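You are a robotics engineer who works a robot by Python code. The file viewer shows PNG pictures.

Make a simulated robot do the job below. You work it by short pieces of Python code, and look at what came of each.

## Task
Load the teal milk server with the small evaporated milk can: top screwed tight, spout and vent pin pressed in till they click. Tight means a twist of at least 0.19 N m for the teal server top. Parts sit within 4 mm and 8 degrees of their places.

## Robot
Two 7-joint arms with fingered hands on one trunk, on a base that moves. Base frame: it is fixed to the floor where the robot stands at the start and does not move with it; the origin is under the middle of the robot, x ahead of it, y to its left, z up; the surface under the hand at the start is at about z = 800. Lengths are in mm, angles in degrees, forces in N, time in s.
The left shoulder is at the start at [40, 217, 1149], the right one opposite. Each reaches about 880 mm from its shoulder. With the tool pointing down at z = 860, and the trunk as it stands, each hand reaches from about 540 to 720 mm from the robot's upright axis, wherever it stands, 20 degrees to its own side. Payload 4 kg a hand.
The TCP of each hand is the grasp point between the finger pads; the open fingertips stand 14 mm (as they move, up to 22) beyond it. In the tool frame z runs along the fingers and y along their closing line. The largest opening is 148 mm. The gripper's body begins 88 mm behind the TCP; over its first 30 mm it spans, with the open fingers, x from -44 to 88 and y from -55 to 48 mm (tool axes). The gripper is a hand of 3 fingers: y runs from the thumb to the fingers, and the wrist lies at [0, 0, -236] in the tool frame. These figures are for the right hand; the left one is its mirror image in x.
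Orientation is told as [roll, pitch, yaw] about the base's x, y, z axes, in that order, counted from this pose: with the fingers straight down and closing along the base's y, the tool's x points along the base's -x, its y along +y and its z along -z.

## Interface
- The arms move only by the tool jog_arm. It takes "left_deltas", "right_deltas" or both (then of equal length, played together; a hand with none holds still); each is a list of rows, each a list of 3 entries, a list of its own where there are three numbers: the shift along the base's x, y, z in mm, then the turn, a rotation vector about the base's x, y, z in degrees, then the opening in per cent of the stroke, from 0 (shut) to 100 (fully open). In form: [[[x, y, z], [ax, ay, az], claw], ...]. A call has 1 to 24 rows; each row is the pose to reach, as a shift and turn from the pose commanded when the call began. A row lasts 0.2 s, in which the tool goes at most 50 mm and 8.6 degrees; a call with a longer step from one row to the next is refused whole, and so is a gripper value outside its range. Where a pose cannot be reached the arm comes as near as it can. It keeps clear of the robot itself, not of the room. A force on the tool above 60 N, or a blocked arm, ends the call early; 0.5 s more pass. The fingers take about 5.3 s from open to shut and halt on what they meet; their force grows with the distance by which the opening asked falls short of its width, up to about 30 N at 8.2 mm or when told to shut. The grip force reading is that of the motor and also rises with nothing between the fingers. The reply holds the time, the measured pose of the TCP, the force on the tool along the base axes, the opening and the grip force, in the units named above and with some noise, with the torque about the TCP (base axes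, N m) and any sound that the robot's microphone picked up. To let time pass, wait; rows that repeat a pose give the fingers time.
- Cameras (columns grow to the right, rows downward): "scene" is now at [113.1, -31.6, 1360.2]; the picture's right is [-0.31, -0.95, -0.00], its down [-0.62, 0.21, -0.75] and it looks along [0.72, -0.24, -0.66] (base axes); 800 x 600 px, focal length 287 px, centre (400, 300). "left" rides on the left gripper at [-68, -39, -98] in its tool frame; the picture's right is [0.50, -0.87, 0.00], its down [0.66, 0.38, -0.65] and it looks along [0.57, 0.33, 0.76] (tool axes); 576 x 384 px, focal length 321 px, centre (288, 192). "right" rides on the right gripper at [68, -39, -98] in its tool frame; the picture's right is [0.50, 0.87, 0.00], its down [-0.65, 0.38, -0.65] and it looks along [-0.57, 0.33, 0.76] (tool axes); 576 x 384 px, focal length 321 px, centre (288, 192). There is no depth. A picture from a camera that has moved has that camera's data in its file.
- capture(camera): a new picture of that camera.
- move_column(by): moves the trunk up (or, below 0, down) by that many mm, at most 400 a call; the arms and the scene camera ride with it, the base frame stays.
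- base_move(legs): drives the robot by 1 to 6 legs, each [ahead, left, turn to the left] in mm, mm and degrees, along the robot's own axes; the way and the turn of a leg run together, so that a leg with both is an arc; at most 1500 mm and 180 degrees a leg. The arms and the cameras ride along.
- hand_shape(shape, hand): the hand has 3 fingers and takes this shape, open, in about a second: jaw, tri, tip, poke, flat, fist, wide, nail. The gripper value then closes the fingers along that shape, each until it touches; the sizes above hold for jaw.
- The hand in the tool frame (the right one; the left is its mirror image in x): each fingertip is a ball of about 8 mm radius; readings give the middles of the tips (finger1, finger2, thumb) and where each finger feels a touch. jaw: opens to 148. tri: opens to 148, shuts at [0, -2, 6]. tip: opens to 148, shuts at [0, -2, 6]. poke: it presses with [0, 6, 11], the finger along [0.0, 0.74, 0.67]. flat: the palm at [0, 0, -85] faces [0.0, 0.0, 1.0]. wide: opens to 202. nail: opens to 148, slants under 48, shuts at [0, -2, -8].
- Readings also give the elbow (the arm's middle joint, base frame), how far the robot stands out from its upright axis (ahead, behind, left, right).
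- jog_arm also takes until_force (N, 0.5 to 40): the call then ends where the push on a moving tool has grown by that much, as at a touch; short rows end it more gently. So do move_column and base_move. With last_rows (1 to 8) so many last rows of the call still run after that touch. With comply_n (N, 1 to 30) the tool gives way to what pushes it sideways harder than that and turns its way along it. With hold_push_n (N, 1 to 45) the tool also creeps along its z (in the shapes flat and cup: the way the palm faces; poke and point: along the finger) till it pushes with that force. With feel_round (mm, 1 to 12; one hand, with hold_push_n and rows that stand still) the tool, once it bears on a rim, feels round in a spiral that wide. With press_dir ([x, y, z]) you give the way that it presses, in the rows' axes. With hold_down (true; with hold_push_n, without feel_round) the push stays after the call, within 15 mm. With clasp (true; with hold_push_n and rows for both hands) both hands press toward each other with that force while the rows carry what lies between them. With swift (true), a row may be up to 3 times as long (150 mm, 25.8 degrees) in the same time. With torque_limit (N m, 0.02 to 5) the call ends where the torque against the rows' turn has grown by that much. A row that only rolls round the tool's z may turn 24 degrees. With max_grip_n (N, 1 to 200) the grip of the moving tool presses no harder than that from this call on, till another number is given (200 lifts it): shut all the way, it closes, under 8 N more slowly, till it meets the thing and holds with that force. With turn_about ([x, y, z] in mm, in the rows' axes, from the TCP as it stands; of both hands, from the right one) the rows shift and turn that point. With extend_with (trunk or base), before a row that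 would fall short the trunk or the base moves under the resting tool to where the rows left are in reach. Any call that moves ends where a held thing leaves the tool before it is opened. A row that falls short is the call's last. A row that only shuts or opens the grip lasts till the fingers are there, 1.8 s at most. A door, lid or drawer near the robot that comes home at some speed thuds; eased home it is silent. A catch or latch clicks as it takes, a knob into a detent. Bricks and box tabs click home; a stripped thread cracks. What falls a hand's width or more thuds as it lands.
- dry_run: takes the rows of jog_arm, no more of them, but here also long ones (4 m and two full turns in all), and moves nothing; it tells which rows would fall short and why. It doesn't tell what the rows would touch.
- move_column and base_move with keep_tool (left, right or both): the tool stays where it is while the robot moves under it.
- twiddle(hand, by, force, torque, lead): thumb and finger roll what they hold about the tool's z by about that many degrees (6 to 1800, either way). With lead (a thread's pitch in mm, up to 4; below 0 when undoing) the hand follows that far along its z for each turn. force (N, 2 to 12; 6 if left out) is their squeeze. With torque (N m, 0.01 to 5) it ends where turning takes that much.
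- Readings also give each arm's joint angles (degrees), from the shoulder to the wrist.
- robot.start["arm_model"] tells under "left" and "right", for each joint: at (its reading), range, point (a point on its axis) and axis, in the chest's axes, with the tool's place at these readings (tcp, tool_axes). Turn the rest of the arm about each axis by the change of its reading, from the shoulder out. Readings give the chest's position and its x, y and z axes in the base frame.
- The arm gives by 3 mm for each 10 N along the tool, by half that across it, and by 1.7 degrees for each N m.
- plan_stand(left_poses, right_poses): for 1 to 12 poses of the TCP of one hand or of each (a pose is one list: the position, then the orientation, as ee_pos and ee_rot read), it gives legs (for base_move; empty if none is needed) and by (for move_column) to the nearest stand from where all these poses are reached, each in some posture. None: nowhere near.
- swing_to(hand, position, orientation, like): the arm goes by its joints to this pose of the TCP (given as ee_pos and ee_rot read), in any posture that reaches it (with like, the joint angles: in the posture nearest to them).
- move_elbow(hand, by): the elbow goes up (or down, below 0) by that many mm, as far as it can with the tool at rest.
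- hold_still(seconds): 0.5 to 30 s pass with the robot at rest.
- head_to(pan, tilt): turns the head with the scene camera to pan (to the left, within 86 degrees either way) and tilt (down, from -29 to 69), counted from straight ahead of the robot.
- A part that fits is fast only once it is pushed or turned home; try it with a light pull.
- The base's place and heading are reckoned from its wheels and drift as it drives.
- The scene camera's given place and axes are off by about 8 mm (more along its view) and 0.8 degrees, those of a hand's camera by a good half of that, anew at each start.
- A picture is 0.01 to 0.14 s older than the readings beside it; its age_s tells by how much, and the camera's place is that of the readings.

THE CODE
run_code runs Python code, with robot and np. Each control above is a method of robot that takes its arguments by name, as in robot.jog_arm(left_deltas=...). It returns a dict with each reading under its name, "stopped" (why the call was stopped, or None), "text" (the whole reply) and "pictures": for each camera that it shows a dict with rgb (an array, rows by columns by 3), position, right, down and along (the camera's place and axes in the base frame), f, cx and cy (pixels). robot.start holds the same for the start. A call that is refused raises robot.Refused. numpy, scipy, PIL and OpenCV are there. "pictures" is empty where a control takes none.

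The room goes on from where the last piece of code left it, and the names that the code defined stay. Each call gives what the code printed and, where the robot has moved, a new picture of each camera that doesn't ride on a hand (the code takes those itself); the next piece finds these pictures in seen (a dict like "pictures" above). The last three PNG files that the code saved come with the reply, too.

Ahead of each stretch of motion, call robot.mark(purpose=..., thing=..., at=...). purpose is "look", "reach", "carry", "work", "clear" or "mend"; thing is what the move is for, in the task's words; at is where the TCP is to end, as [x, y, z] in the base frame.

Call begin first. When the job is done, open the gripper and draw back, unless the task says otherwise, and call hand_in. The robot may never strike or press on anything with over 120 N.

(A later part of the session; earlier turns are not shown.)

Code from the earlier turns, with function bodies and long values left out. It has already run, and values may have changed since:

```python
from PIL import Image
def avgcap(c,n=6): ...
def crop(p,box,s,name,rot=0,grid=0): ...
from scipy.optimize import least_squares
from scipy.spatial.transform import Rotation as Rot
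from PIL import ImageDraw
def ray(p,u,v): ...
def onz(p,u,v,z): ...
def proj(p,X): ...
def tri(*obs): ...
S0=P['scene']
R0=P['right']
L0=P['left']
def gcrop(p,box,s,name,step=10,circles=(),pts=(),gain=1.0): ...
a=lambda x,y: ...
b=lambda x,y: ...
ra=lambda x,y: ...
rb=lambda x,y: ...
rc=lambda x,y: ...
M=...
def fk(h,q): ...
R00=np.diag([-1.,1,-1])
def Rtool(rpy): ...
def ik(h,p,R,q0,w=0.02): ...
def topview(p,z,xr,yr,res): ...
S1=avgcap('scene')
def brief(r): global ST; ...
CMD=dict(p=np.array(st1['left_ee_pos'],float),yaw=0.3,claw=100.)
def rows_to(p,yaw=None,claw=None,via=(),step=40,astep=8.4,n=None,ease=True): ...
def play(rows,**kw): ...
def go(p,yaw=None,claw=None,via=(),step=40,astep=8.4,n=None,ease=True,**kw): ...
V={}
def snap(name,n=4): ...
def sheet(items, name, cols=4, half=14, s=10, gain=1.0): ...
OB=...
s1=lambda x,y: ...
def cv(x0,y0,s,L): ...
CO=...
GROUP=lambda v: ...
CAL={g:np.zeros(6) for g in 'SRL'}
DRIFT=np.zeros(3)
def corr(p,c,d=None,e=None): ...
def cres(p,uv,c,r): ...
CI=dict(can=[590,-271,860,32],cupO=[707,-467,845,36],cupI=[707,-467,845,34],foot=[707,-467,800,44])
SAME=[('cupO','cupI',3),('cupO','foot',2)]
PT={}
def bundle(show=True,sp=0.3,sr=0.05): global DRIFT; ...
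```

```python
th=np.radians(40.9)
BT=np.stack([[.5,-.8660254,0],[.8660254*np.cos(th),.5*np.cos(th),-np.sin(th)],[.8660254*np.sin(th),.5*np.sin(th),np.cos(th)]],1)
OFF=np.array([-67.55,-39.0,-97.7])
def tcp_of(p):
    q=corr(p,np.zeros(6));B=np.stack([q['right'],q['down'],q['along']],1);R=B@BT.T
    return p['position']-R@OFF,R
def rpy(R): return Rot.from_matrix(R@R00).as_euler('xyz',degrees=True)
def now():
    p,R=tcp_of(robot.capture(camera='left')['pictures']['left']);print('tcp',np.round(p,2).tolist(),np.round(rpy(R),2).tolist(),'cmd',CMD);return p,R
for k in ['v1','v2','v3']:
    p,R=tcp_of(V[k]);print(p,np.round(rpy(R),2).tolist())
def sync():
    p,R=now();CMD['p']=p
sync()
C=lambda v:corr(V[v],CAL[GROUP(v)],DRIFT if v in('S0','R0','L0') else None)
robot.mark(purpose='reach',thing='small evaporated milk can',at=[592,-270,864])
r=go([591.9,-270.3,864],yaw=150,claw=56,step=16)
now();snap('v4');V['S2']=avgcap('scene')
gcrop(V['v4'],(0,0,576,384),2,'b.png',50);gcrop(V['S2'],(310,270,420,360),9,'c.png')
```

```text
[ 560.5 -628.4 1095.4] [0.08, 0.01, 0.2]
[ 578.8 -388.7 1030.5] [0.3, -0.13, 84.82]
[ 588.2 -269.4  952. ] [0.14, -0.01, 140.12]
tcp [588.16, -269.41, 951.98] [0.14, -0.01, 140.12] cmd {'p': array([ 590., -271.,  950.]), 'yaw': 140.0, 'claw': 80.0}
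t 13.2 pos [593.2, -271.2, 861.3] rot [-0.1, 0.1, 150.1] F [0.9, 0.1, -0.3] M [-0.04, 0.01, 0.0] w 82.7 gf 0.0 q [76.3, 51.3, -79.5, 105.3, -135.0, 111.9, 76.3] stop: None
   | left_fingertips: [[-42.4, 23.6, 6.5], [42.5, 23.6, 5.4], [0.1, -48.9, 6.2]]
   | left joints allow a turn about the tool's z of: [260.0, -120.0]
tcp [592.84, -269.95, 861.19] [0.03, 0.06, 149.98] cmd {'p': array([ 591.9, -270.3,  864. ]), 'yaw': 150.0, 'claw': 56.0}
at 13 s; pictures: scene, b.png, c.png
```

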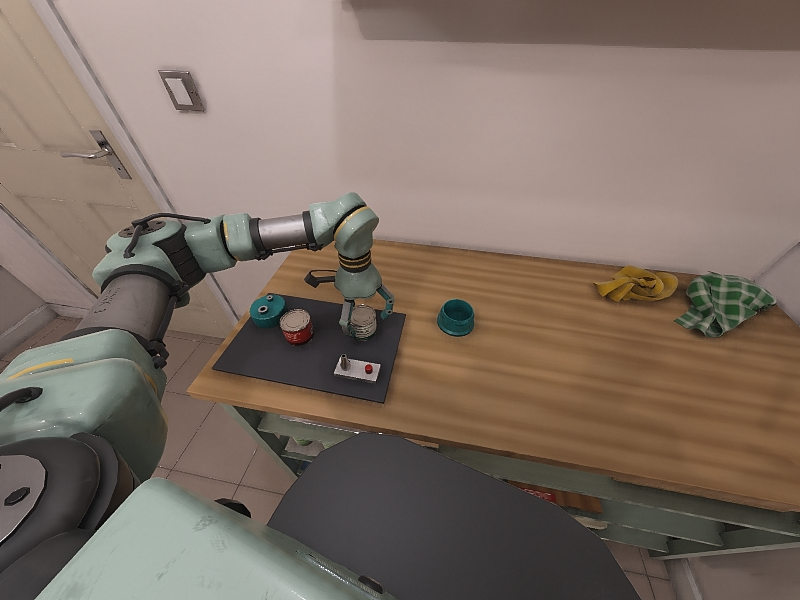

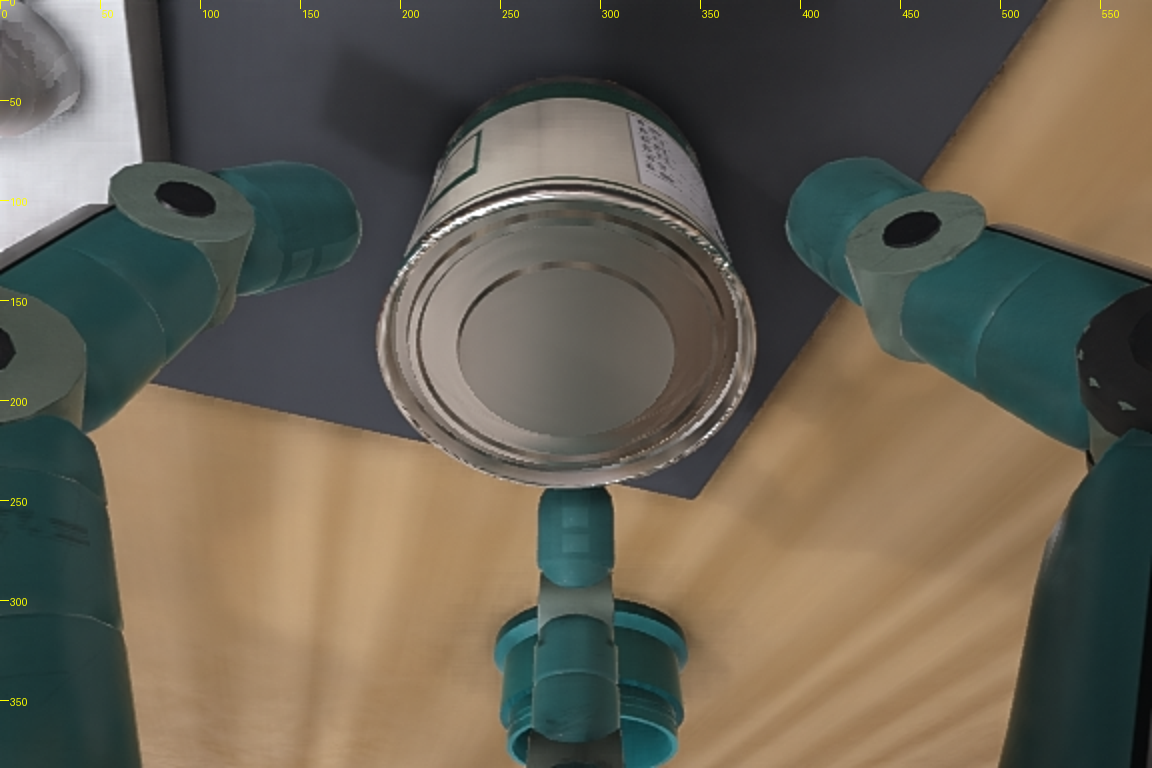

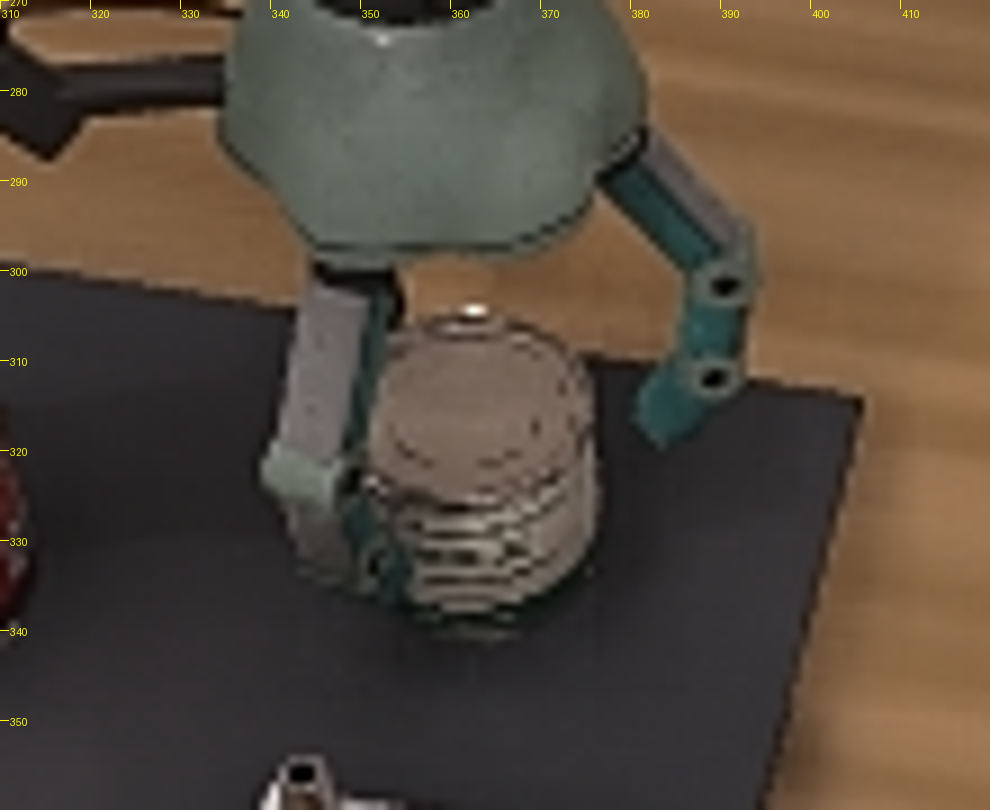

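```python
from scipy.ndimage import map_coordinates, gaussian_filter
def edge_circle(p,c,r,angs,w=2.5,sig=0.6,sign=0,minq=4):
    # p: corrected picture. strongest colour edge near the projected circle
    img=gaussian_filter(p['rgb'].astype(float),(sig,sig,0));out=[]
    for t in np.radians(angs):
        d=np.array([np.cos(t),np.sin(t),0]);tt=np.array([-d[1],d[0],0])
        u=proj(p,c+r*d);tg=proj(p,c+r*d+.01*tt)-u;nn=np.array([tg[1],-tg[0]]);nn/=np.linalg.norm(nn)
        if nn@(proj(p,c+(r+.01)*d)-u)<0: nn=-nn
        s=np.arange(-w,w+.01,.1);q=u+s[:,None]*nn
        if q.min()<1 or q[:,0].max()>img.shape[1]-1 or q[:,1].max()>img.shape[0]-1: continue
        pr=np.stack([map_coordinates(img[...,k],[q[:,1]-.5,q[:,0]-.5],order=3) for k in range(3)],1)
        g=np.gradient(pr,axis=0)*10
        m=np.linalg.norm(g,axis=1) if sign==0 else sign*g.mean(1)
        i=m.argmax()
        if 0<i<len(s)-1 and m[i]>minq: out.append(tuple(q[i]))
    return out
def balls(p,st,im,box,s,tp=None):
    t,R=tp or tcp_of(V[st]);d=ImageDraw.Draw(im)
    for f in V[st]['st']['left_fingertips']:
        X=t+R@np.array(f);v=X-p['position'];v/=np.linalg.norm(v);a1=np.cross(v,[0,0,1]);a1/=np.linalg.norm(a1);a2=np.cross(v,a1)
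        for k in np.linspace(0,6.28,40):
            u,w=(proj(p,X+8*(np.cos(k)*a1+np.sin(k)*a2))-box[:2])*s;d.ellipse([u-1,w-1,u+1,w+1],fill='red')
p=C('v4')
im=gcrop(p,(100,20,480,384),3,'a.png',50,circles=[(CI[k][:3],CI[k][3]) for k in CI],pts=[PT['matFR']]);balls(p,'v4',im,(100,20),3);im.save('a.png')
p=C('S2')
im=gcrop(p,(310,270,420,360),9,'c.png',circles=[(CI[k][:3],CI[k][3]) for k in CI]);balls(p,'v4',im,(310,270),9);im.save('c.png')
```

```text
at 13 s; pictures: a.png, c.png
```

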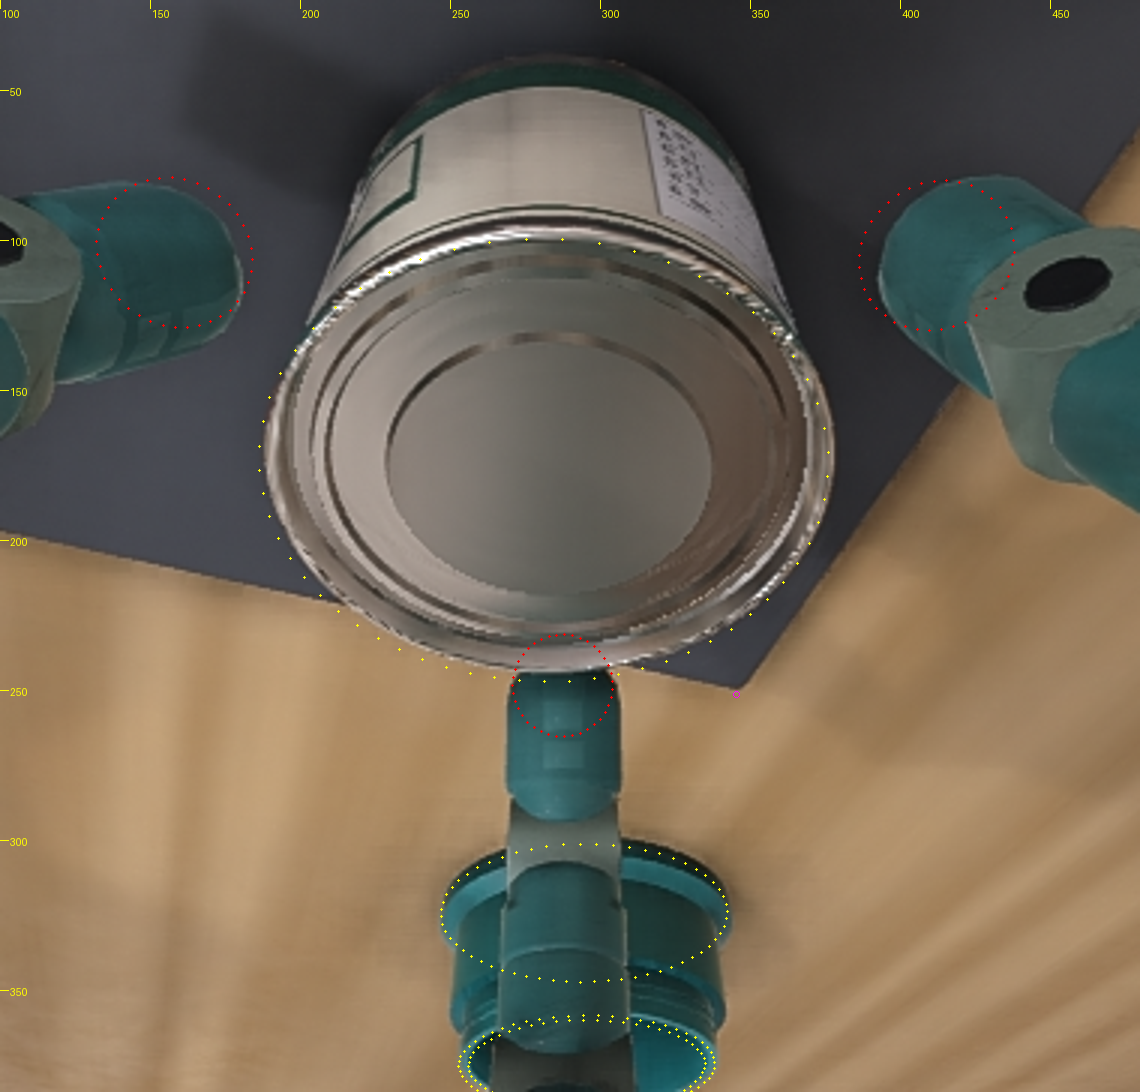

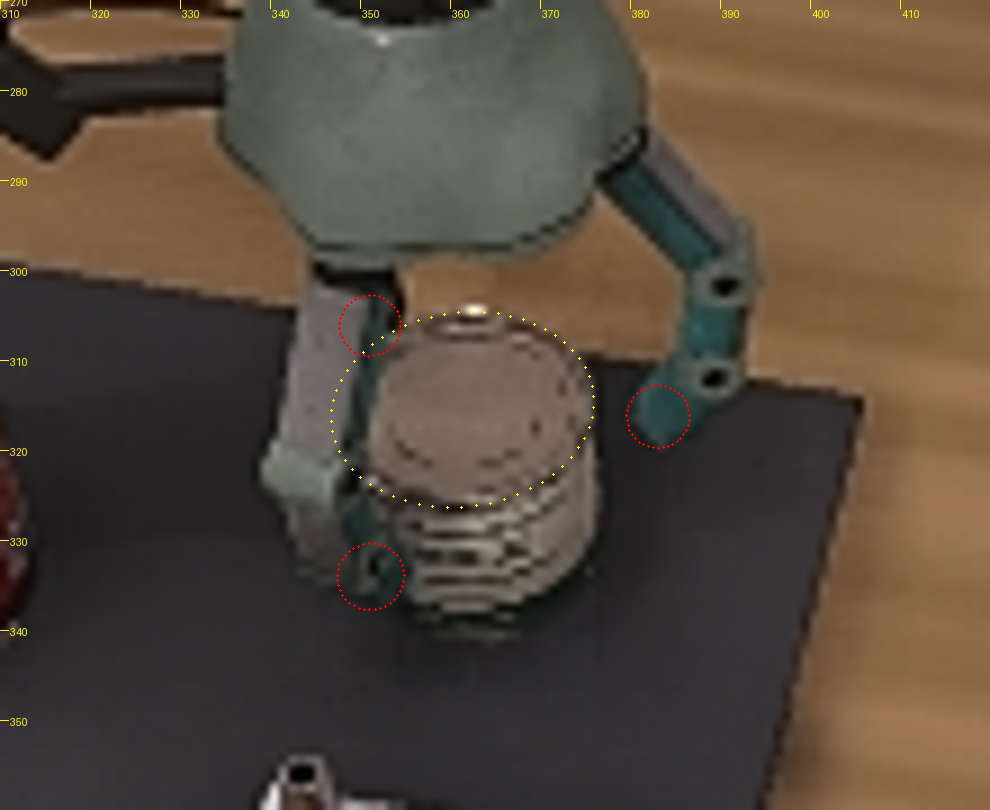

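```python
OB['v4','matFR']=(100+745/3,20+690/3)
CO['v4','can']=cv(100,20,3,[(263,455),(283,545),(345,610),(430,655),(550,672),(680,650),(770,595),(820,530),(835,455),(818,375),(283,365),(550,226)])
CO['v4','foot']=cv(100,20,3,[(630,840),(680,858),(715,886),(505,851),(465,878)])
CO['v4','cupO']=cv(100,20,3,[(718,1058),(461,1063),(690,1030),(640,1014),(490,1032),(700,1085)])
CO['v2','floor']=cv(400,0,8,[(400,339),(480,338),(560,318),(650,274),(740,200),(800,120),(845,35)])
CO['v3','floor']=cv(282,213,10,[(390,562),(480,571),(570,561),(640,537)])
CI['floor']=[713,-465,809,34];SAME.append(('cupO','floor',2))
CO['v4','canB']=cv(100,20,3,[(550,53),(490,63),(610,60),(670,88)])
CO['v1','canB']=cv(20,105,10,[(250,103),(330,138),(420,202),(480,280),(505,350)])
CO['S1','canB']=cv(325,292,8,[(310,390)])
CI['canB']=[592,-270,810,32.7];SAME.append(('can','canB',2))
e=bundle()
```

```text
R0 matFR [-0.5  0.9]
R0 can [-0.1  1.3  0.1  0.2]
v3 foot [ 0.9  0.5 -1.1 -2.2  0.4 -1.  -0.9]
v4 can [-0.3  1.8  0.6  0.1 -1.2 -0.5 -0.1  0.6 -0.1  0.2 -0.1  0. ]
v4 foot [ 1.  -0.5 -1.6  0.6 -1. ]
rms 0.7594676829858726
S [-3.92, -3.44, 4.41, 0.07, 0.12, -1.03] [2.68, 2.96, 2.58, 0.22, 0.23, 0.19]
R [0.65, 0.18, -2.08, -0.18, -0.01, -0.13] [1.79, 2.09, 2.4, 0.22, 0.2, 0.17]
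L [0.61, 1.17, 6.82, -0.0, -0.04, 0.13] [0.82, 1.81, 2.04, 0.1, 0.13, 0.14]
drift [-2.2 -2.6  0.2]
bigh [527.1 -41.3 853.5] [1.5 1.5 3.1]
matFR [ 683.4 -342.3  809.7] [0.9 0.8 2.9]
matNL [372.6 -20.2 810.3] [1.3 1.4 3. ]
matNR [ 449.1 -390.6  810.7] [0.4 0.5 2.8]
pintop [ 493.7 -336.3  837.4] [0.5 0.5 2.7]
redtop [ 519.8 -141.7  866.8] [1.2 1.2 2.9]
smallh [564.4 -29.7 853.6] [1.6 1.5 3.2]
spouttop [ 483.  -287.3  864.2] [0.5 0.5 2.7]
tr1 [ 477.7 -360.4  823.8] [0.4 0.5 2.7]
tr2 [ 517.3 -352.   824.1] [0.5 0.5 2.7]
tr3 [ 458.9 -271.7  824.2] [0.7 0.7 2.8]
tr4 [ 498.9 -263.1  823.5] [0.8 1.  2.8]
can [ 591.3 -270.   868.1   32.8] [0.6 0.6 2.7 0.2]
canB [ 591.3 -270.   814.1   33.2] [0.6 0.6 2.8 0.5]
cupI [ 713.5 -465.   848.9   34. ] [0.8 0.9 2.8 0.2]
cupO [ 713.5 -465.   848.9   36.9] [0.8 0.9 2.8 0.2]
floor [ 713.5 -465.   808.3   33.3] [0.8 0.9 2.9 0.5]
foot [ 713.4 -465.   804.2   45.6] [0.8 0.9 2.8 0.4]
at 13 s; pictures: none, as the robot has not moved
```

```python
p,_=now()
d=np.array([591.3,-270,865.5])-p
r=go(CMD['p']+d,claw=48,n=2)
r=go(CMD['p'],claw=0,n=1,max_grip_n=22)
now();snap('v5')
gcrop(V['v5'],(0,0,576,384),2,'b.png',50)
```

```text
tcp [592.84, -269.95, 861.19] [0.03, 0.06, 149.98] cmd {'p': array([ 591.9, -270.3,  864. ]), 'yaw': 150.0, 'claw': 56.0}
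t 14.3 pos [591.2, -270.5, 866.5] rot [0.0, 0.1, 150.0] F [-0.1, -0.3, -0.7] M [0.0, 0.02, -0.01] w 69.8 gf 0.1 q [76.7, 51.6, -79.4, 105.9, -134.8, 112.5, 76.4] stop: None
   | left_fingertips: [[-37.4, 21.7, 6.1], [37.6, 21.9, 6.7], [0.3, -42.9, 5.3]]
   | left joints allow a turn about the tool's z of: [260.0, -120.0]
t 15.8 pos [590.7, -270.6, 864.3] rot [0.0, 0.1, 150.0] F [-0.5, -0.3, 0.4] M [0.0, 0.01, -0.02] w 58.8 gf 21.9 q [76.6, 51.6, -79.5, 105.9, -134.8, 112.4, 76.4] stop: None
   | left_mean force: [0.08, 0.03, 0.07]
   | left_fingertips: [[-32.5, 19.3, 4.7], [32.3, 19.2, 4.9], [-0.2, -36.3, 4.7]]
   | left_touch: [[-28.0, 15.4, 4.9], [27.8, 16.3, 4.7], [0.1, -31.5, 6.2]]
   | left joints allow a turn about the tool's z of: [260.0, -120.0]
tcp [589.67, -270.13, 865.24] [0.14, 0.04, 149.94] cmd {'p': array([ 590.4, -270.4,  868.3]), 'yaw': 150.0, 'claw': 0.0}
at 16 s; pictures: scene, b.png
```

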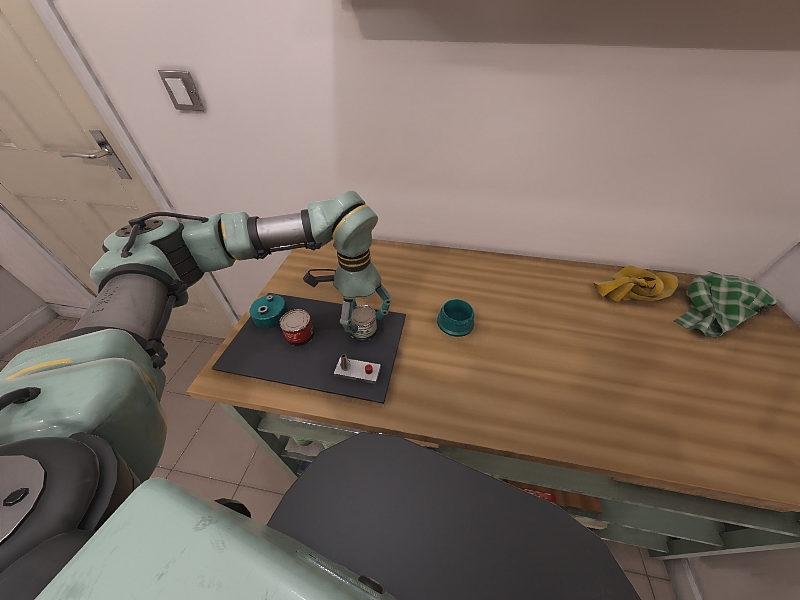

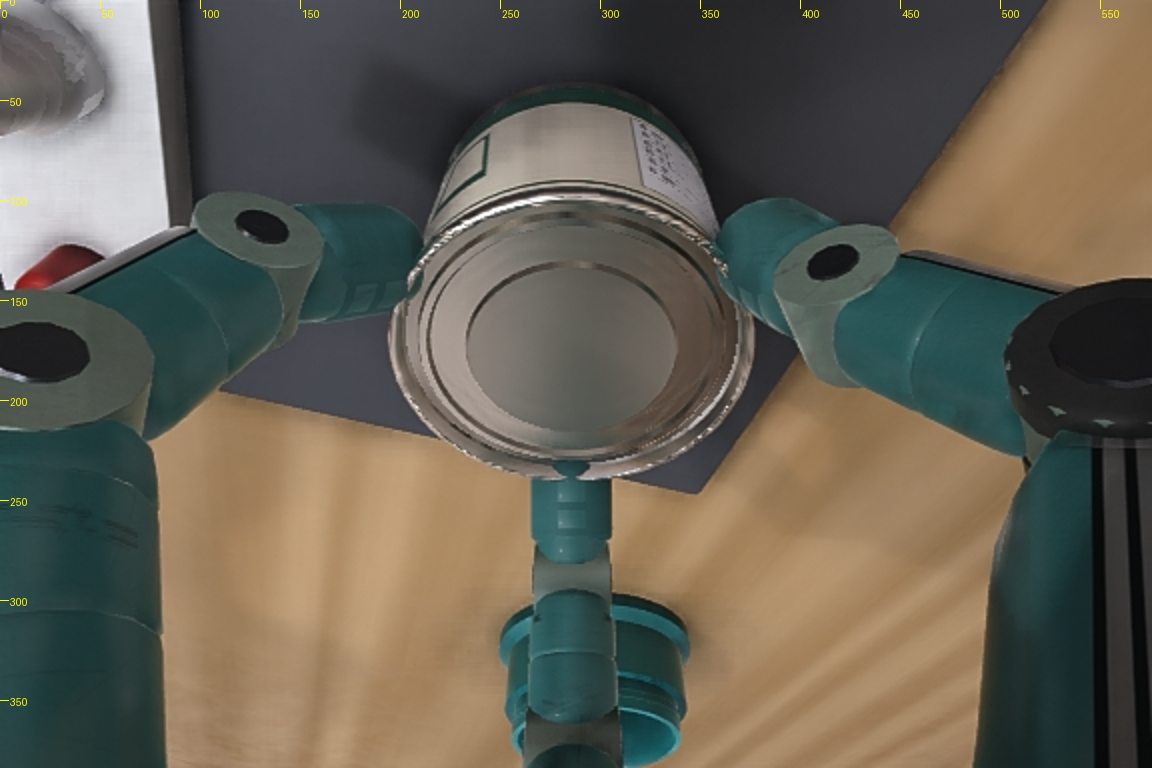

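```python
sync()
robot.mark(purpose='carry',thing='small evaporated milk can',at=[713,-465,863])
r=go([713.5,-465,918],yaw=185,via=[[590,-270,950],[690,-430,950]],step=28)
now();snap('v6');V['S3']=avgcap('scene')
p=C('v6');t,R=tcp_of(V['v6'])
gcrop(p,(130,0,450,260),4,'b.png',50,circles=[(CI[k][:3],CI[k][3]) for k in ['cupO','cupI','foot']]+[(t+R@[0,0,-3],32.8),(t+R@[0,0,54],32.8)],gain=1.3);gcrop(C('S3'),(410,260,510,350),9,'c.png')
```

```text
tcp [589.67, -270.13, 865.24] [0.14, 0.04, 149.94] cmd {'p': array([ 590.4, -270.4,  868.3]), 'yaw': 150.0, 'claw': 0.0}
t 18.5 pos [713.3, -467.1, 918.3] rot [0.0, 0.2, -174.9] F [0.5, 0.8, -1.8] M [0.0, -0.01, -0.02] w 58.8 gf 21.7 q [84.3, 14.5, -76.5, 67.5, -142.3, 122.2, 104.2] stop: None
   | left_fingertips: [[-32.5, 19.3, 4.7], [31.0, 19.0, 5.3], [-0.2, -36.3, 4.7]]
   | left_touch: [[-27.6, 15.8, 6.0], [26.9, 15.4, 4.7], [0.0, -31.6, 5.1]]
   | left joints allow a turn about the tool's z of: [280.0, -80.0]
tcp [713.23, -467.11, 919.33] [-0.02, 0.21, -174.84] cmd {'p': array([ 713.5, -465. ,  918. ]), 'yaw': 185.0, 'claw': 0.0}
at 19 s; pictures: scene, b.png, c.png
```

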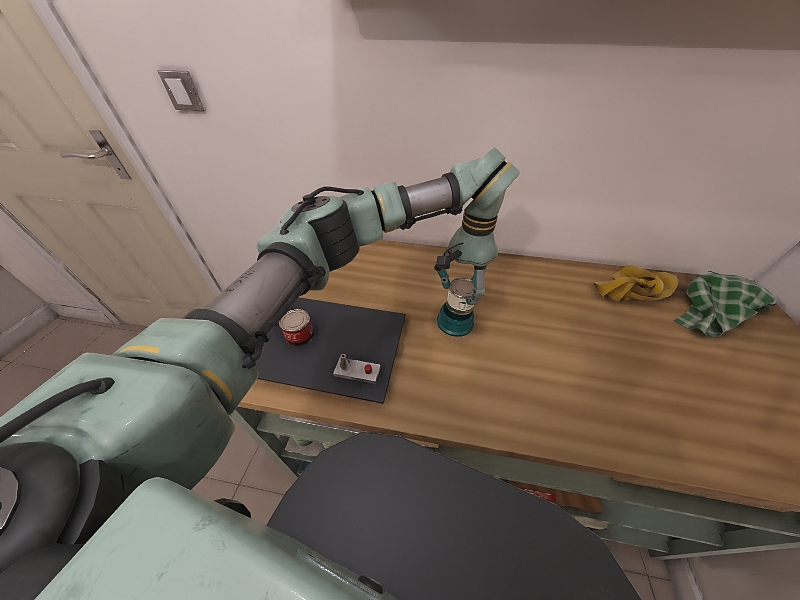

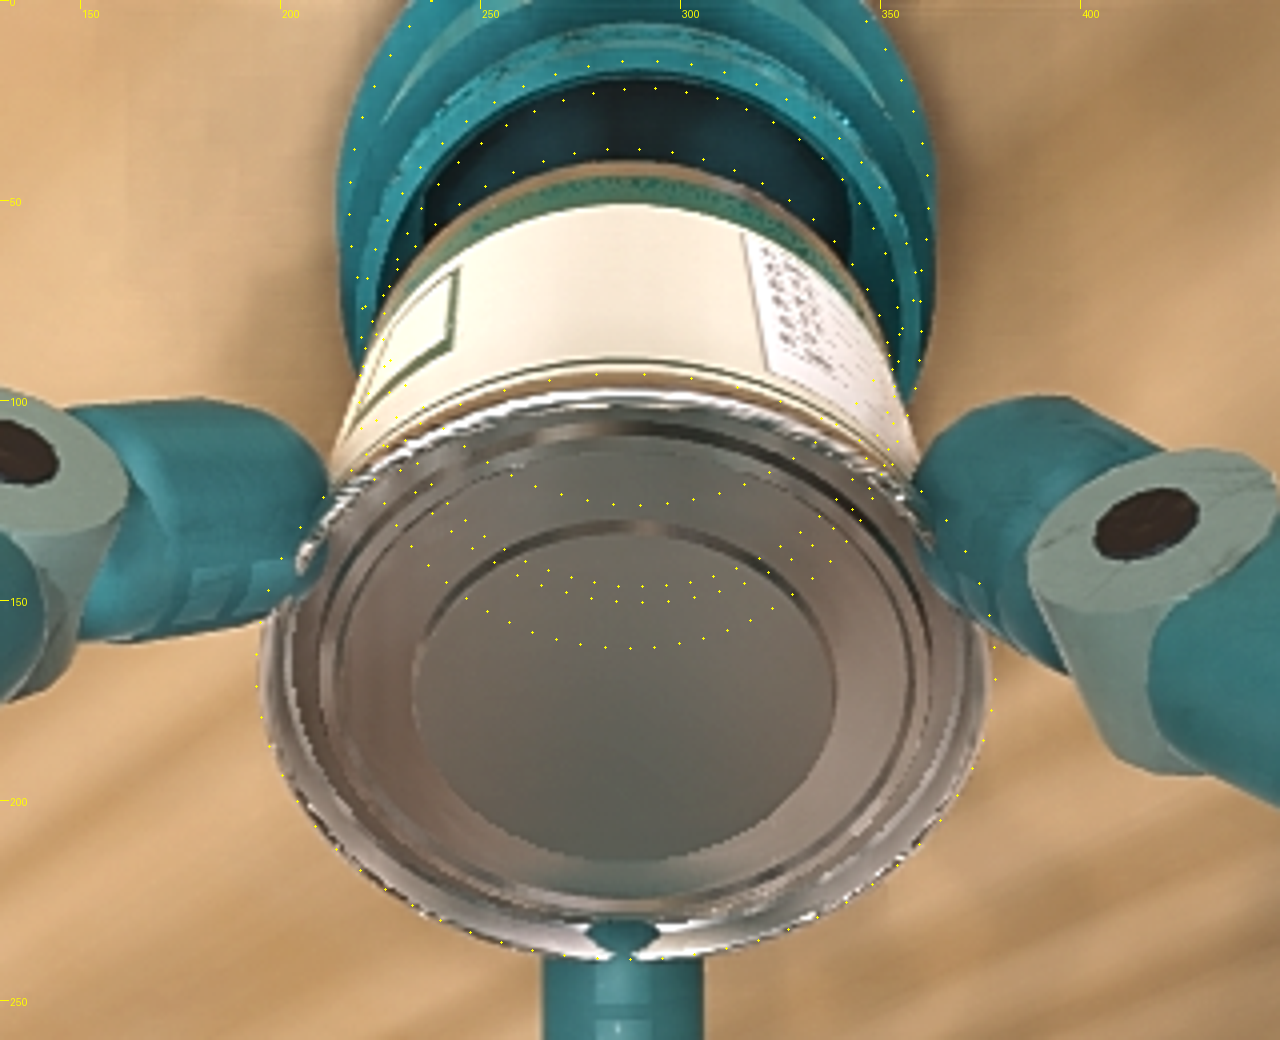

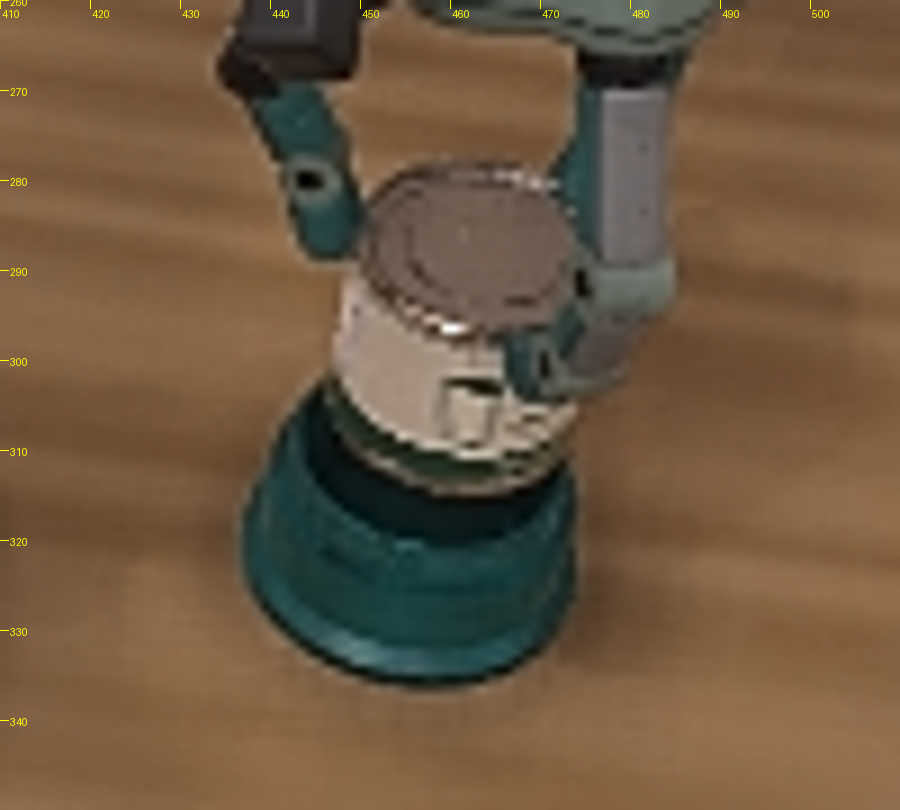

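```python
def fitc(p,uv,z,r=None,c0=None):
    x0=list(c0 if c0 is not None else onz(p,*np.mean(uv,0),z))[:2]
    if r is None: s=least_squares(lambda x:cres(p,uv,np.r_[x[:2],z],x[2]),x0+[20],loss='soft_l1')
    else: s=least_squares(lambda x:cres(p,uv,np.r_[x[:2],z],r),x0,loss='soft_l1')
    return s.x,round(float(np.sqrt(np.mean(s.fun**2))),2),len(uv)
p=C('v6');t,R=tcp_of(V['v6'])
ci=cv(130,0,4,[(640,77),(560,88),(490,127),(430,185),(385,260),(720,90),(790,130),(850,190),(890,260),(902,320)])
x,_,_=fitc(p,ci,848.9,c0=[713,-465]);print(x)
ci=edge_circle(p,np.r_[x[:2],848.9],x[2],np.arange(155-80,155+81,6),w=1.5)
print(fitc(p,ci,848.9,c0=x),fitc(p,ci,848.9,34,c0=x))
cb=cv(130,0,4,[(630,159),(550,170),(480,202),(430,245),(710,172),(780,205),(835,255)])
for z in (864,865,866): print(z,fitc(p,cb,z,c0=t),fitc(p,cb,z,32.6,c0=t))
ct=cv(130,0,4,[(258,670),(285,780),(350,870),(450,925),(540,953),(720,953),(810,922),(900,863),(965,775),(992,670),(625,388),(480,412),(770,412)])
s=least_squares(lambda x:cres(p,ct,x,32.8),t);print('top',s.x,s.fun,t)
CO['v6','cupI']=ci
e=bundle();print(e['v6'])
```

```text
[ 713.  -465.3   34.6]
(array([ 713.4, -465.6,   35.2]), 0.44, 16) (array([ 712.3, -464.8]), 1.09, 16)
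864 (array([ 714.2, -467.3,   32.2]), 0.06, 7) (array([ 714.6, -467.5]), 0.15, 7)
865 (array([ 713.7, -467.1,   32. ]), 0.06, 7) (array([ 714.4, -467.4]), 0.21, 7)
866 (array([ 713.3, -466.9,   31.7]), 0.06, 7) (array([ 714.1, -467.3]), 0.27, 7)
top [ 714.4 -467.8  921.6] [ 0.3 -0.1  1.  -0.6 -0.5  0.1 -0.2 -0.1 -0.3  0.8 -0.1 -0.3 -0.1] [ 713.2 -467.1  919.3]
R0 matFR [-0.5  0.9]
v4 matFR [-0.8 -0. ]
R0 can [-0.1  1.4  0.1  0.1]
v3 foot [ 0.9  0.5 -1.1 -2.2  0.4 -1.  -0.9]
v4 can [-0.4  1.8  0.6  0.1 -1.2 -0.4 -0.   0.6 -0.1  0.1 -0.1  0.1]
v4 foot [ 1.  -0.5 -1.6  0.7 -1.1]
rms 0.7889238405634388
S [-4.32, -3.19, 4.29, 0.1, 0.17, -1.0] [2.7, 2.96, 2.46, 0.22, 0.23, 0.16]
R [1.33, 0.04, -2.52, -0.21, -0.03, -0.13] [1.71, 2.03, 2.29, 0.22, 0.2, 0.16]
L [0.34, 1.38, 7.05, -0.09, -0.06, 0.27] [0.6, 1.79, 2.02, 0.09, 0.1, 0.09]
drift [-1.2 -2.6  0.2]
bigh [527.5 -41.9 854.2] [1.3 1.3 3.1]
matFR [ 683.1 -342.9  810.7] [0.7 0.6 2.8]
matNL [373.2 -20.5 811. ] [1.  1.2 2.9]
matNR [ 449.1 -390.7  811.3] [0.4 0.5 2.7]
pintop [ 493.7 -336.6  838. ] [0.4 0.4 2.7]
redtop [ 520.  -142.2  867.4] [1.  1.1 2.9]
smallh [564.7 -30.4 854.4] [1.4 1.4 3.2]
spouttop [ 483.1 -287.5  864.7] [0.4 0.5 2.7]
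tr1 [ 477.7 -360.6  824.4] [0.4 0.4 2.7]
tr2 [ 517.2 -352.3  824.8] [0.4 0.4 2.7]
tr3 [ 459.1 -272.   824.8] [0.6 0.7 2.8]
tr4 [ 499.  -263.5  824.1] [0.7 0.9 2.8]
can [ 591.2 -270.5  868.6   32.7] [0.4 0.4 2.7 0.1]
canB [ 591.2 -270.5  814.4   32.9] [0.4 0.4 2.8 0.4]
cupI [ 712.9 -465.4  850.1   34.4] [0.4 0.4 2.7 0.2]
cupO [ 712.8 -465.4  850.    36.9] [0.4 0.4 2.7 0.1]
floor [ 712.8 -465.4  809.3   33.5] [0.4 0.5 2.9 0.5]
foot [ 712.7 -465.4  805.4   45.6] [0.4 0.5 2.8 0.4]
[ 0.1 -0.1  0.2  0.   0.   0. ]
at 19 s; pictures: none, as the robot has not moved
```

```python
sync()
rows=[[[-1.0,1.4,-4],[0,0,0],0],[[-1.6,2.2,-8],[0,0,0],0]]+[[[-1.6,2.2,-z],[0,0,0],0] for z in (12,15,18,22,27,32,37,42,47,51,53.5,55.5,57,58.5,60)]
r=play(rows,until_force=4)
now();snap('v7')
gcrop(V['v7'],(0,0,576,384),2,'b.png',50);gcrop(avgcap('scene'),(410,260,510,350),9,'c.png')
```

```text
tcp [713.23, -467.11, 919.33] [-0.02, 0.21, -174.84] cmd {'p': array([ 713.5, -465. ,  918. ]), 'yaw': 185.0, 'claw': 0.0}
t 22.6 pos [713.2, -464.0, 862.3] rot [0.0, 0.1, -175.0] F [0.3, -0.3, -0.8] M [0.0, 0.03, 0.01] w 58.7 gf 22.1 q [79.5, 14.9, -78.7, 67.2, -140.9, 114.5, 107.7] stop: stopped in row 17 (left hand): the force on the tool changed by as much as was asked; the commanded pose now lies on the row's line, as far along as the tool got
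   | left_fingertips: [[-31.9, 17.8, 5.3], [31.4, 19.4, 5.0], [-0.3, -37.4, 5.8]]
   | left_touch: [[-26.9, 15.5, 5.2], [28.0, 15.7, 5.3], [0.5, -32.4, 6.6]]
   | left joints allow a turn about the tool's z of: [290.0, -70.0]
   | stopped in row 17 (left hand): the force on the tool changed by as much as was asked; the commanded pose now lies on the row's line, as far along as the tool got
tcp [712.74, -466.23, 862.1] [-0.03, 0.11, -174.86] cmd {'p': array([ 713.2, -464. ,  862.3]), 'yaw': 185.0, 'claw': 0}
at 23 s; pictures: scene, b.png, c.png
```

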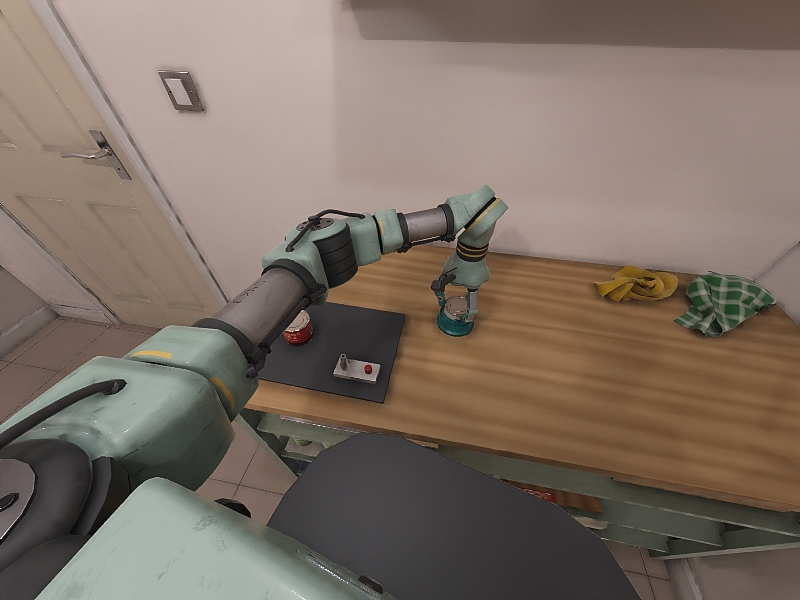

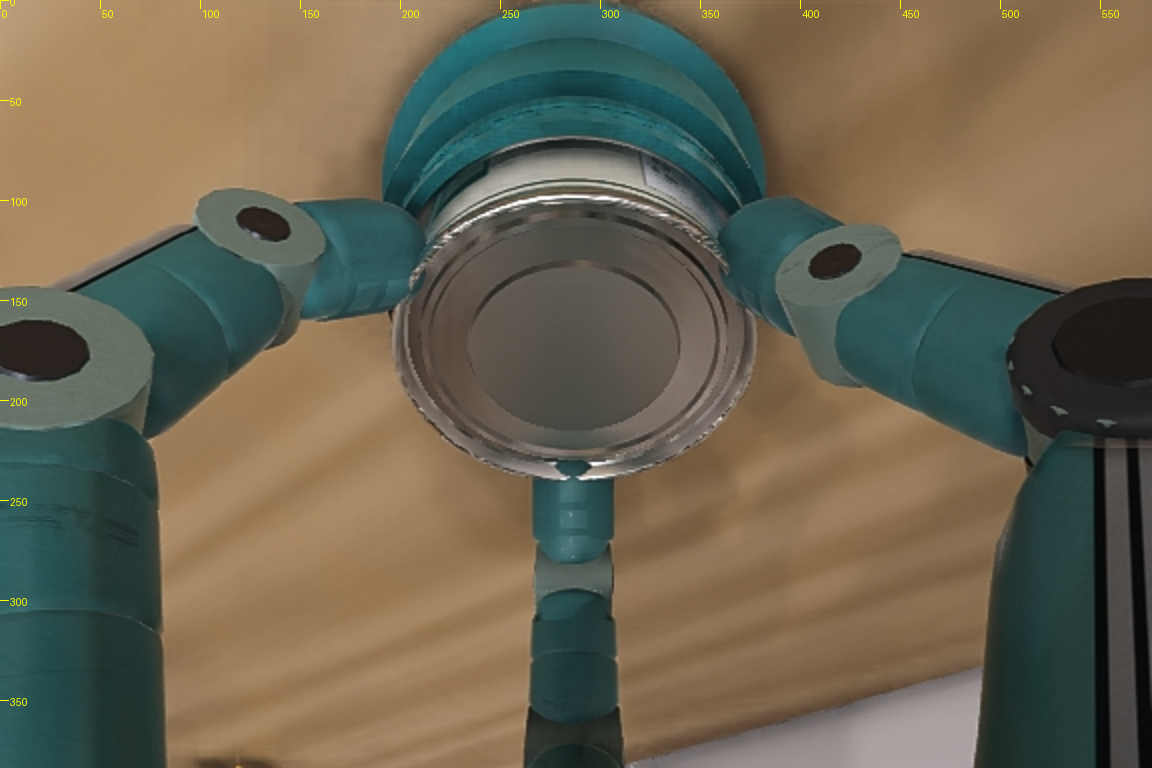

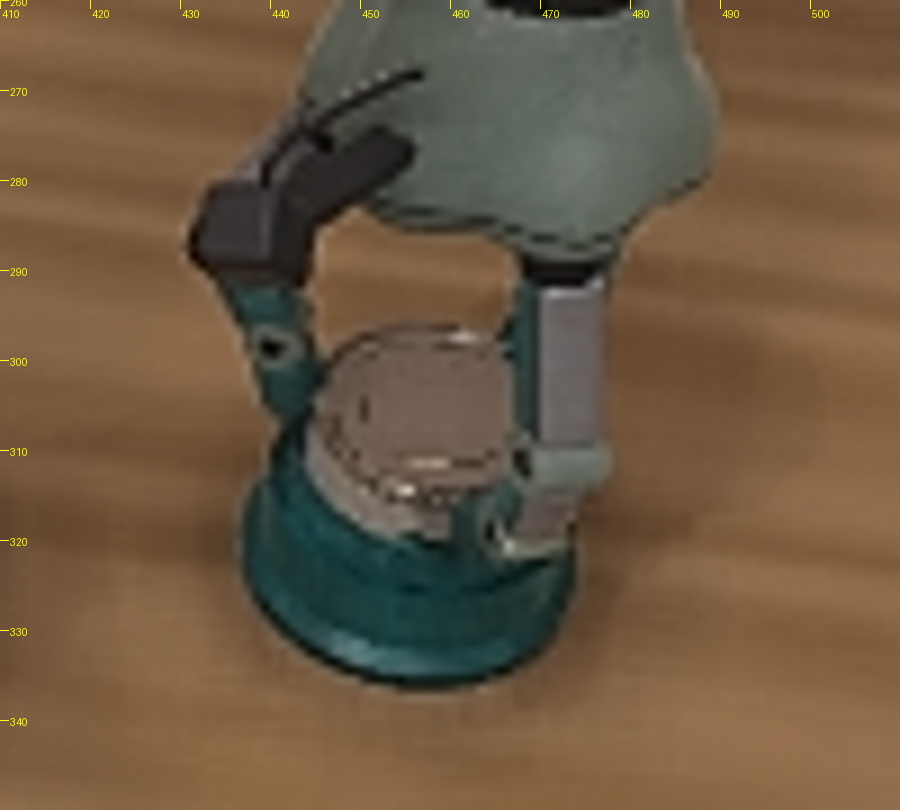

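```python
p=C('S0')
tt=[b(165,335),b(200,245),b(340,174),b(450,205),b(497,290),b(440,388),b(310,440),b(205,412)]
x,_,_=fitc(p,tt,848);print(x)
TOP0=x
sync()
robot.mark(purpose='clear',thing='small evaporated milk can',at=[713,-466,910])
rows=[[[0,0,0],[0,0,0],54]]+[[[0,0,z],[0,0,0],72] for z in (8,22,40,55)]
r=play(rows)
snap('v8')
sync()
robot.mark(purpose='reach',thing='teal server top',at=[float(x[0]),float(x[1]),840])
r=go([x[0],x[1],905],yaw=180,claw=72,via=[[700,-440,975],[x[0]+10,x[1]-20,985]],step=42)
now();snap('v9');V['S4']=avgcap('scene')
gcrop(V['v8'],(0,0,576,384),2,'a.png',50);gcrop(V['v9'],(0,0,576,384),2,'b.png',50);gcrop(V['S4'],(410,270,510,350),9,'c.png')
```

```text
[540.9 -36.6  40.7]
tcp [712.74, -466.23, 862.1] [-0.03, 0.11, -174.86] cmd {'p': array([ 713.2, -464. ,  862.3]), 'yaw': 185.0, 'claw': 0}
t 25.0 pos [713.4, -466.8, 917.4] rot [0.0, 0.2, -175.0] F [0.3, 0.3, 0.9] M [-0.03, -0.02, -0.01] w 103.4 gf 0.0 q [85.5, 15.0, -79.4, 67.7, -138.5, 119.4, 106.0] stop: None
   | left_fingertips: [[-53.0, 29.9, 6.0], [53.1, 29.7, 6.0], [0.4, -60.6, 6.2]]
   | left joints allow a turn about the tool's z of: [280.0, -80.0]
tcp [711.43, -466.0, 918.05] [-0.0, 0.13, -175.12] cmd {'p': array([ 712.7, -466.2,  917.1]), 'yaw': 185.0, 'claw': 72}
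t 28.8 pos [542.7, -32.9, 904.8] rot [0.3, 0.0, -179.9] F [-0.3, -0.8, 0.1] M [0.02, -0.01, 0.0] w 103.4 gf 0.0 q [83.0, 76.7, -82.3, 93.1, -127.2, 110.4, 70.4] stop: None
   | left_fingertips: [[-53.0, 29.9, 6.0], [53.1, 29.7, 6.0], [0.4, -60.6, 6.2]]
   | left joints allow a turn about the tool's z of: [240.0, -120.0]
tcp [542.17, -33.21, 904.56] [0.21, -0.07, -179.96] cmd {'p': array([540.9, -36.6, 905. ]), 'yaw': 180.0, 'claw': 72.0}
at 29 s; pictures: scene, a.png, b.png, c.png
```

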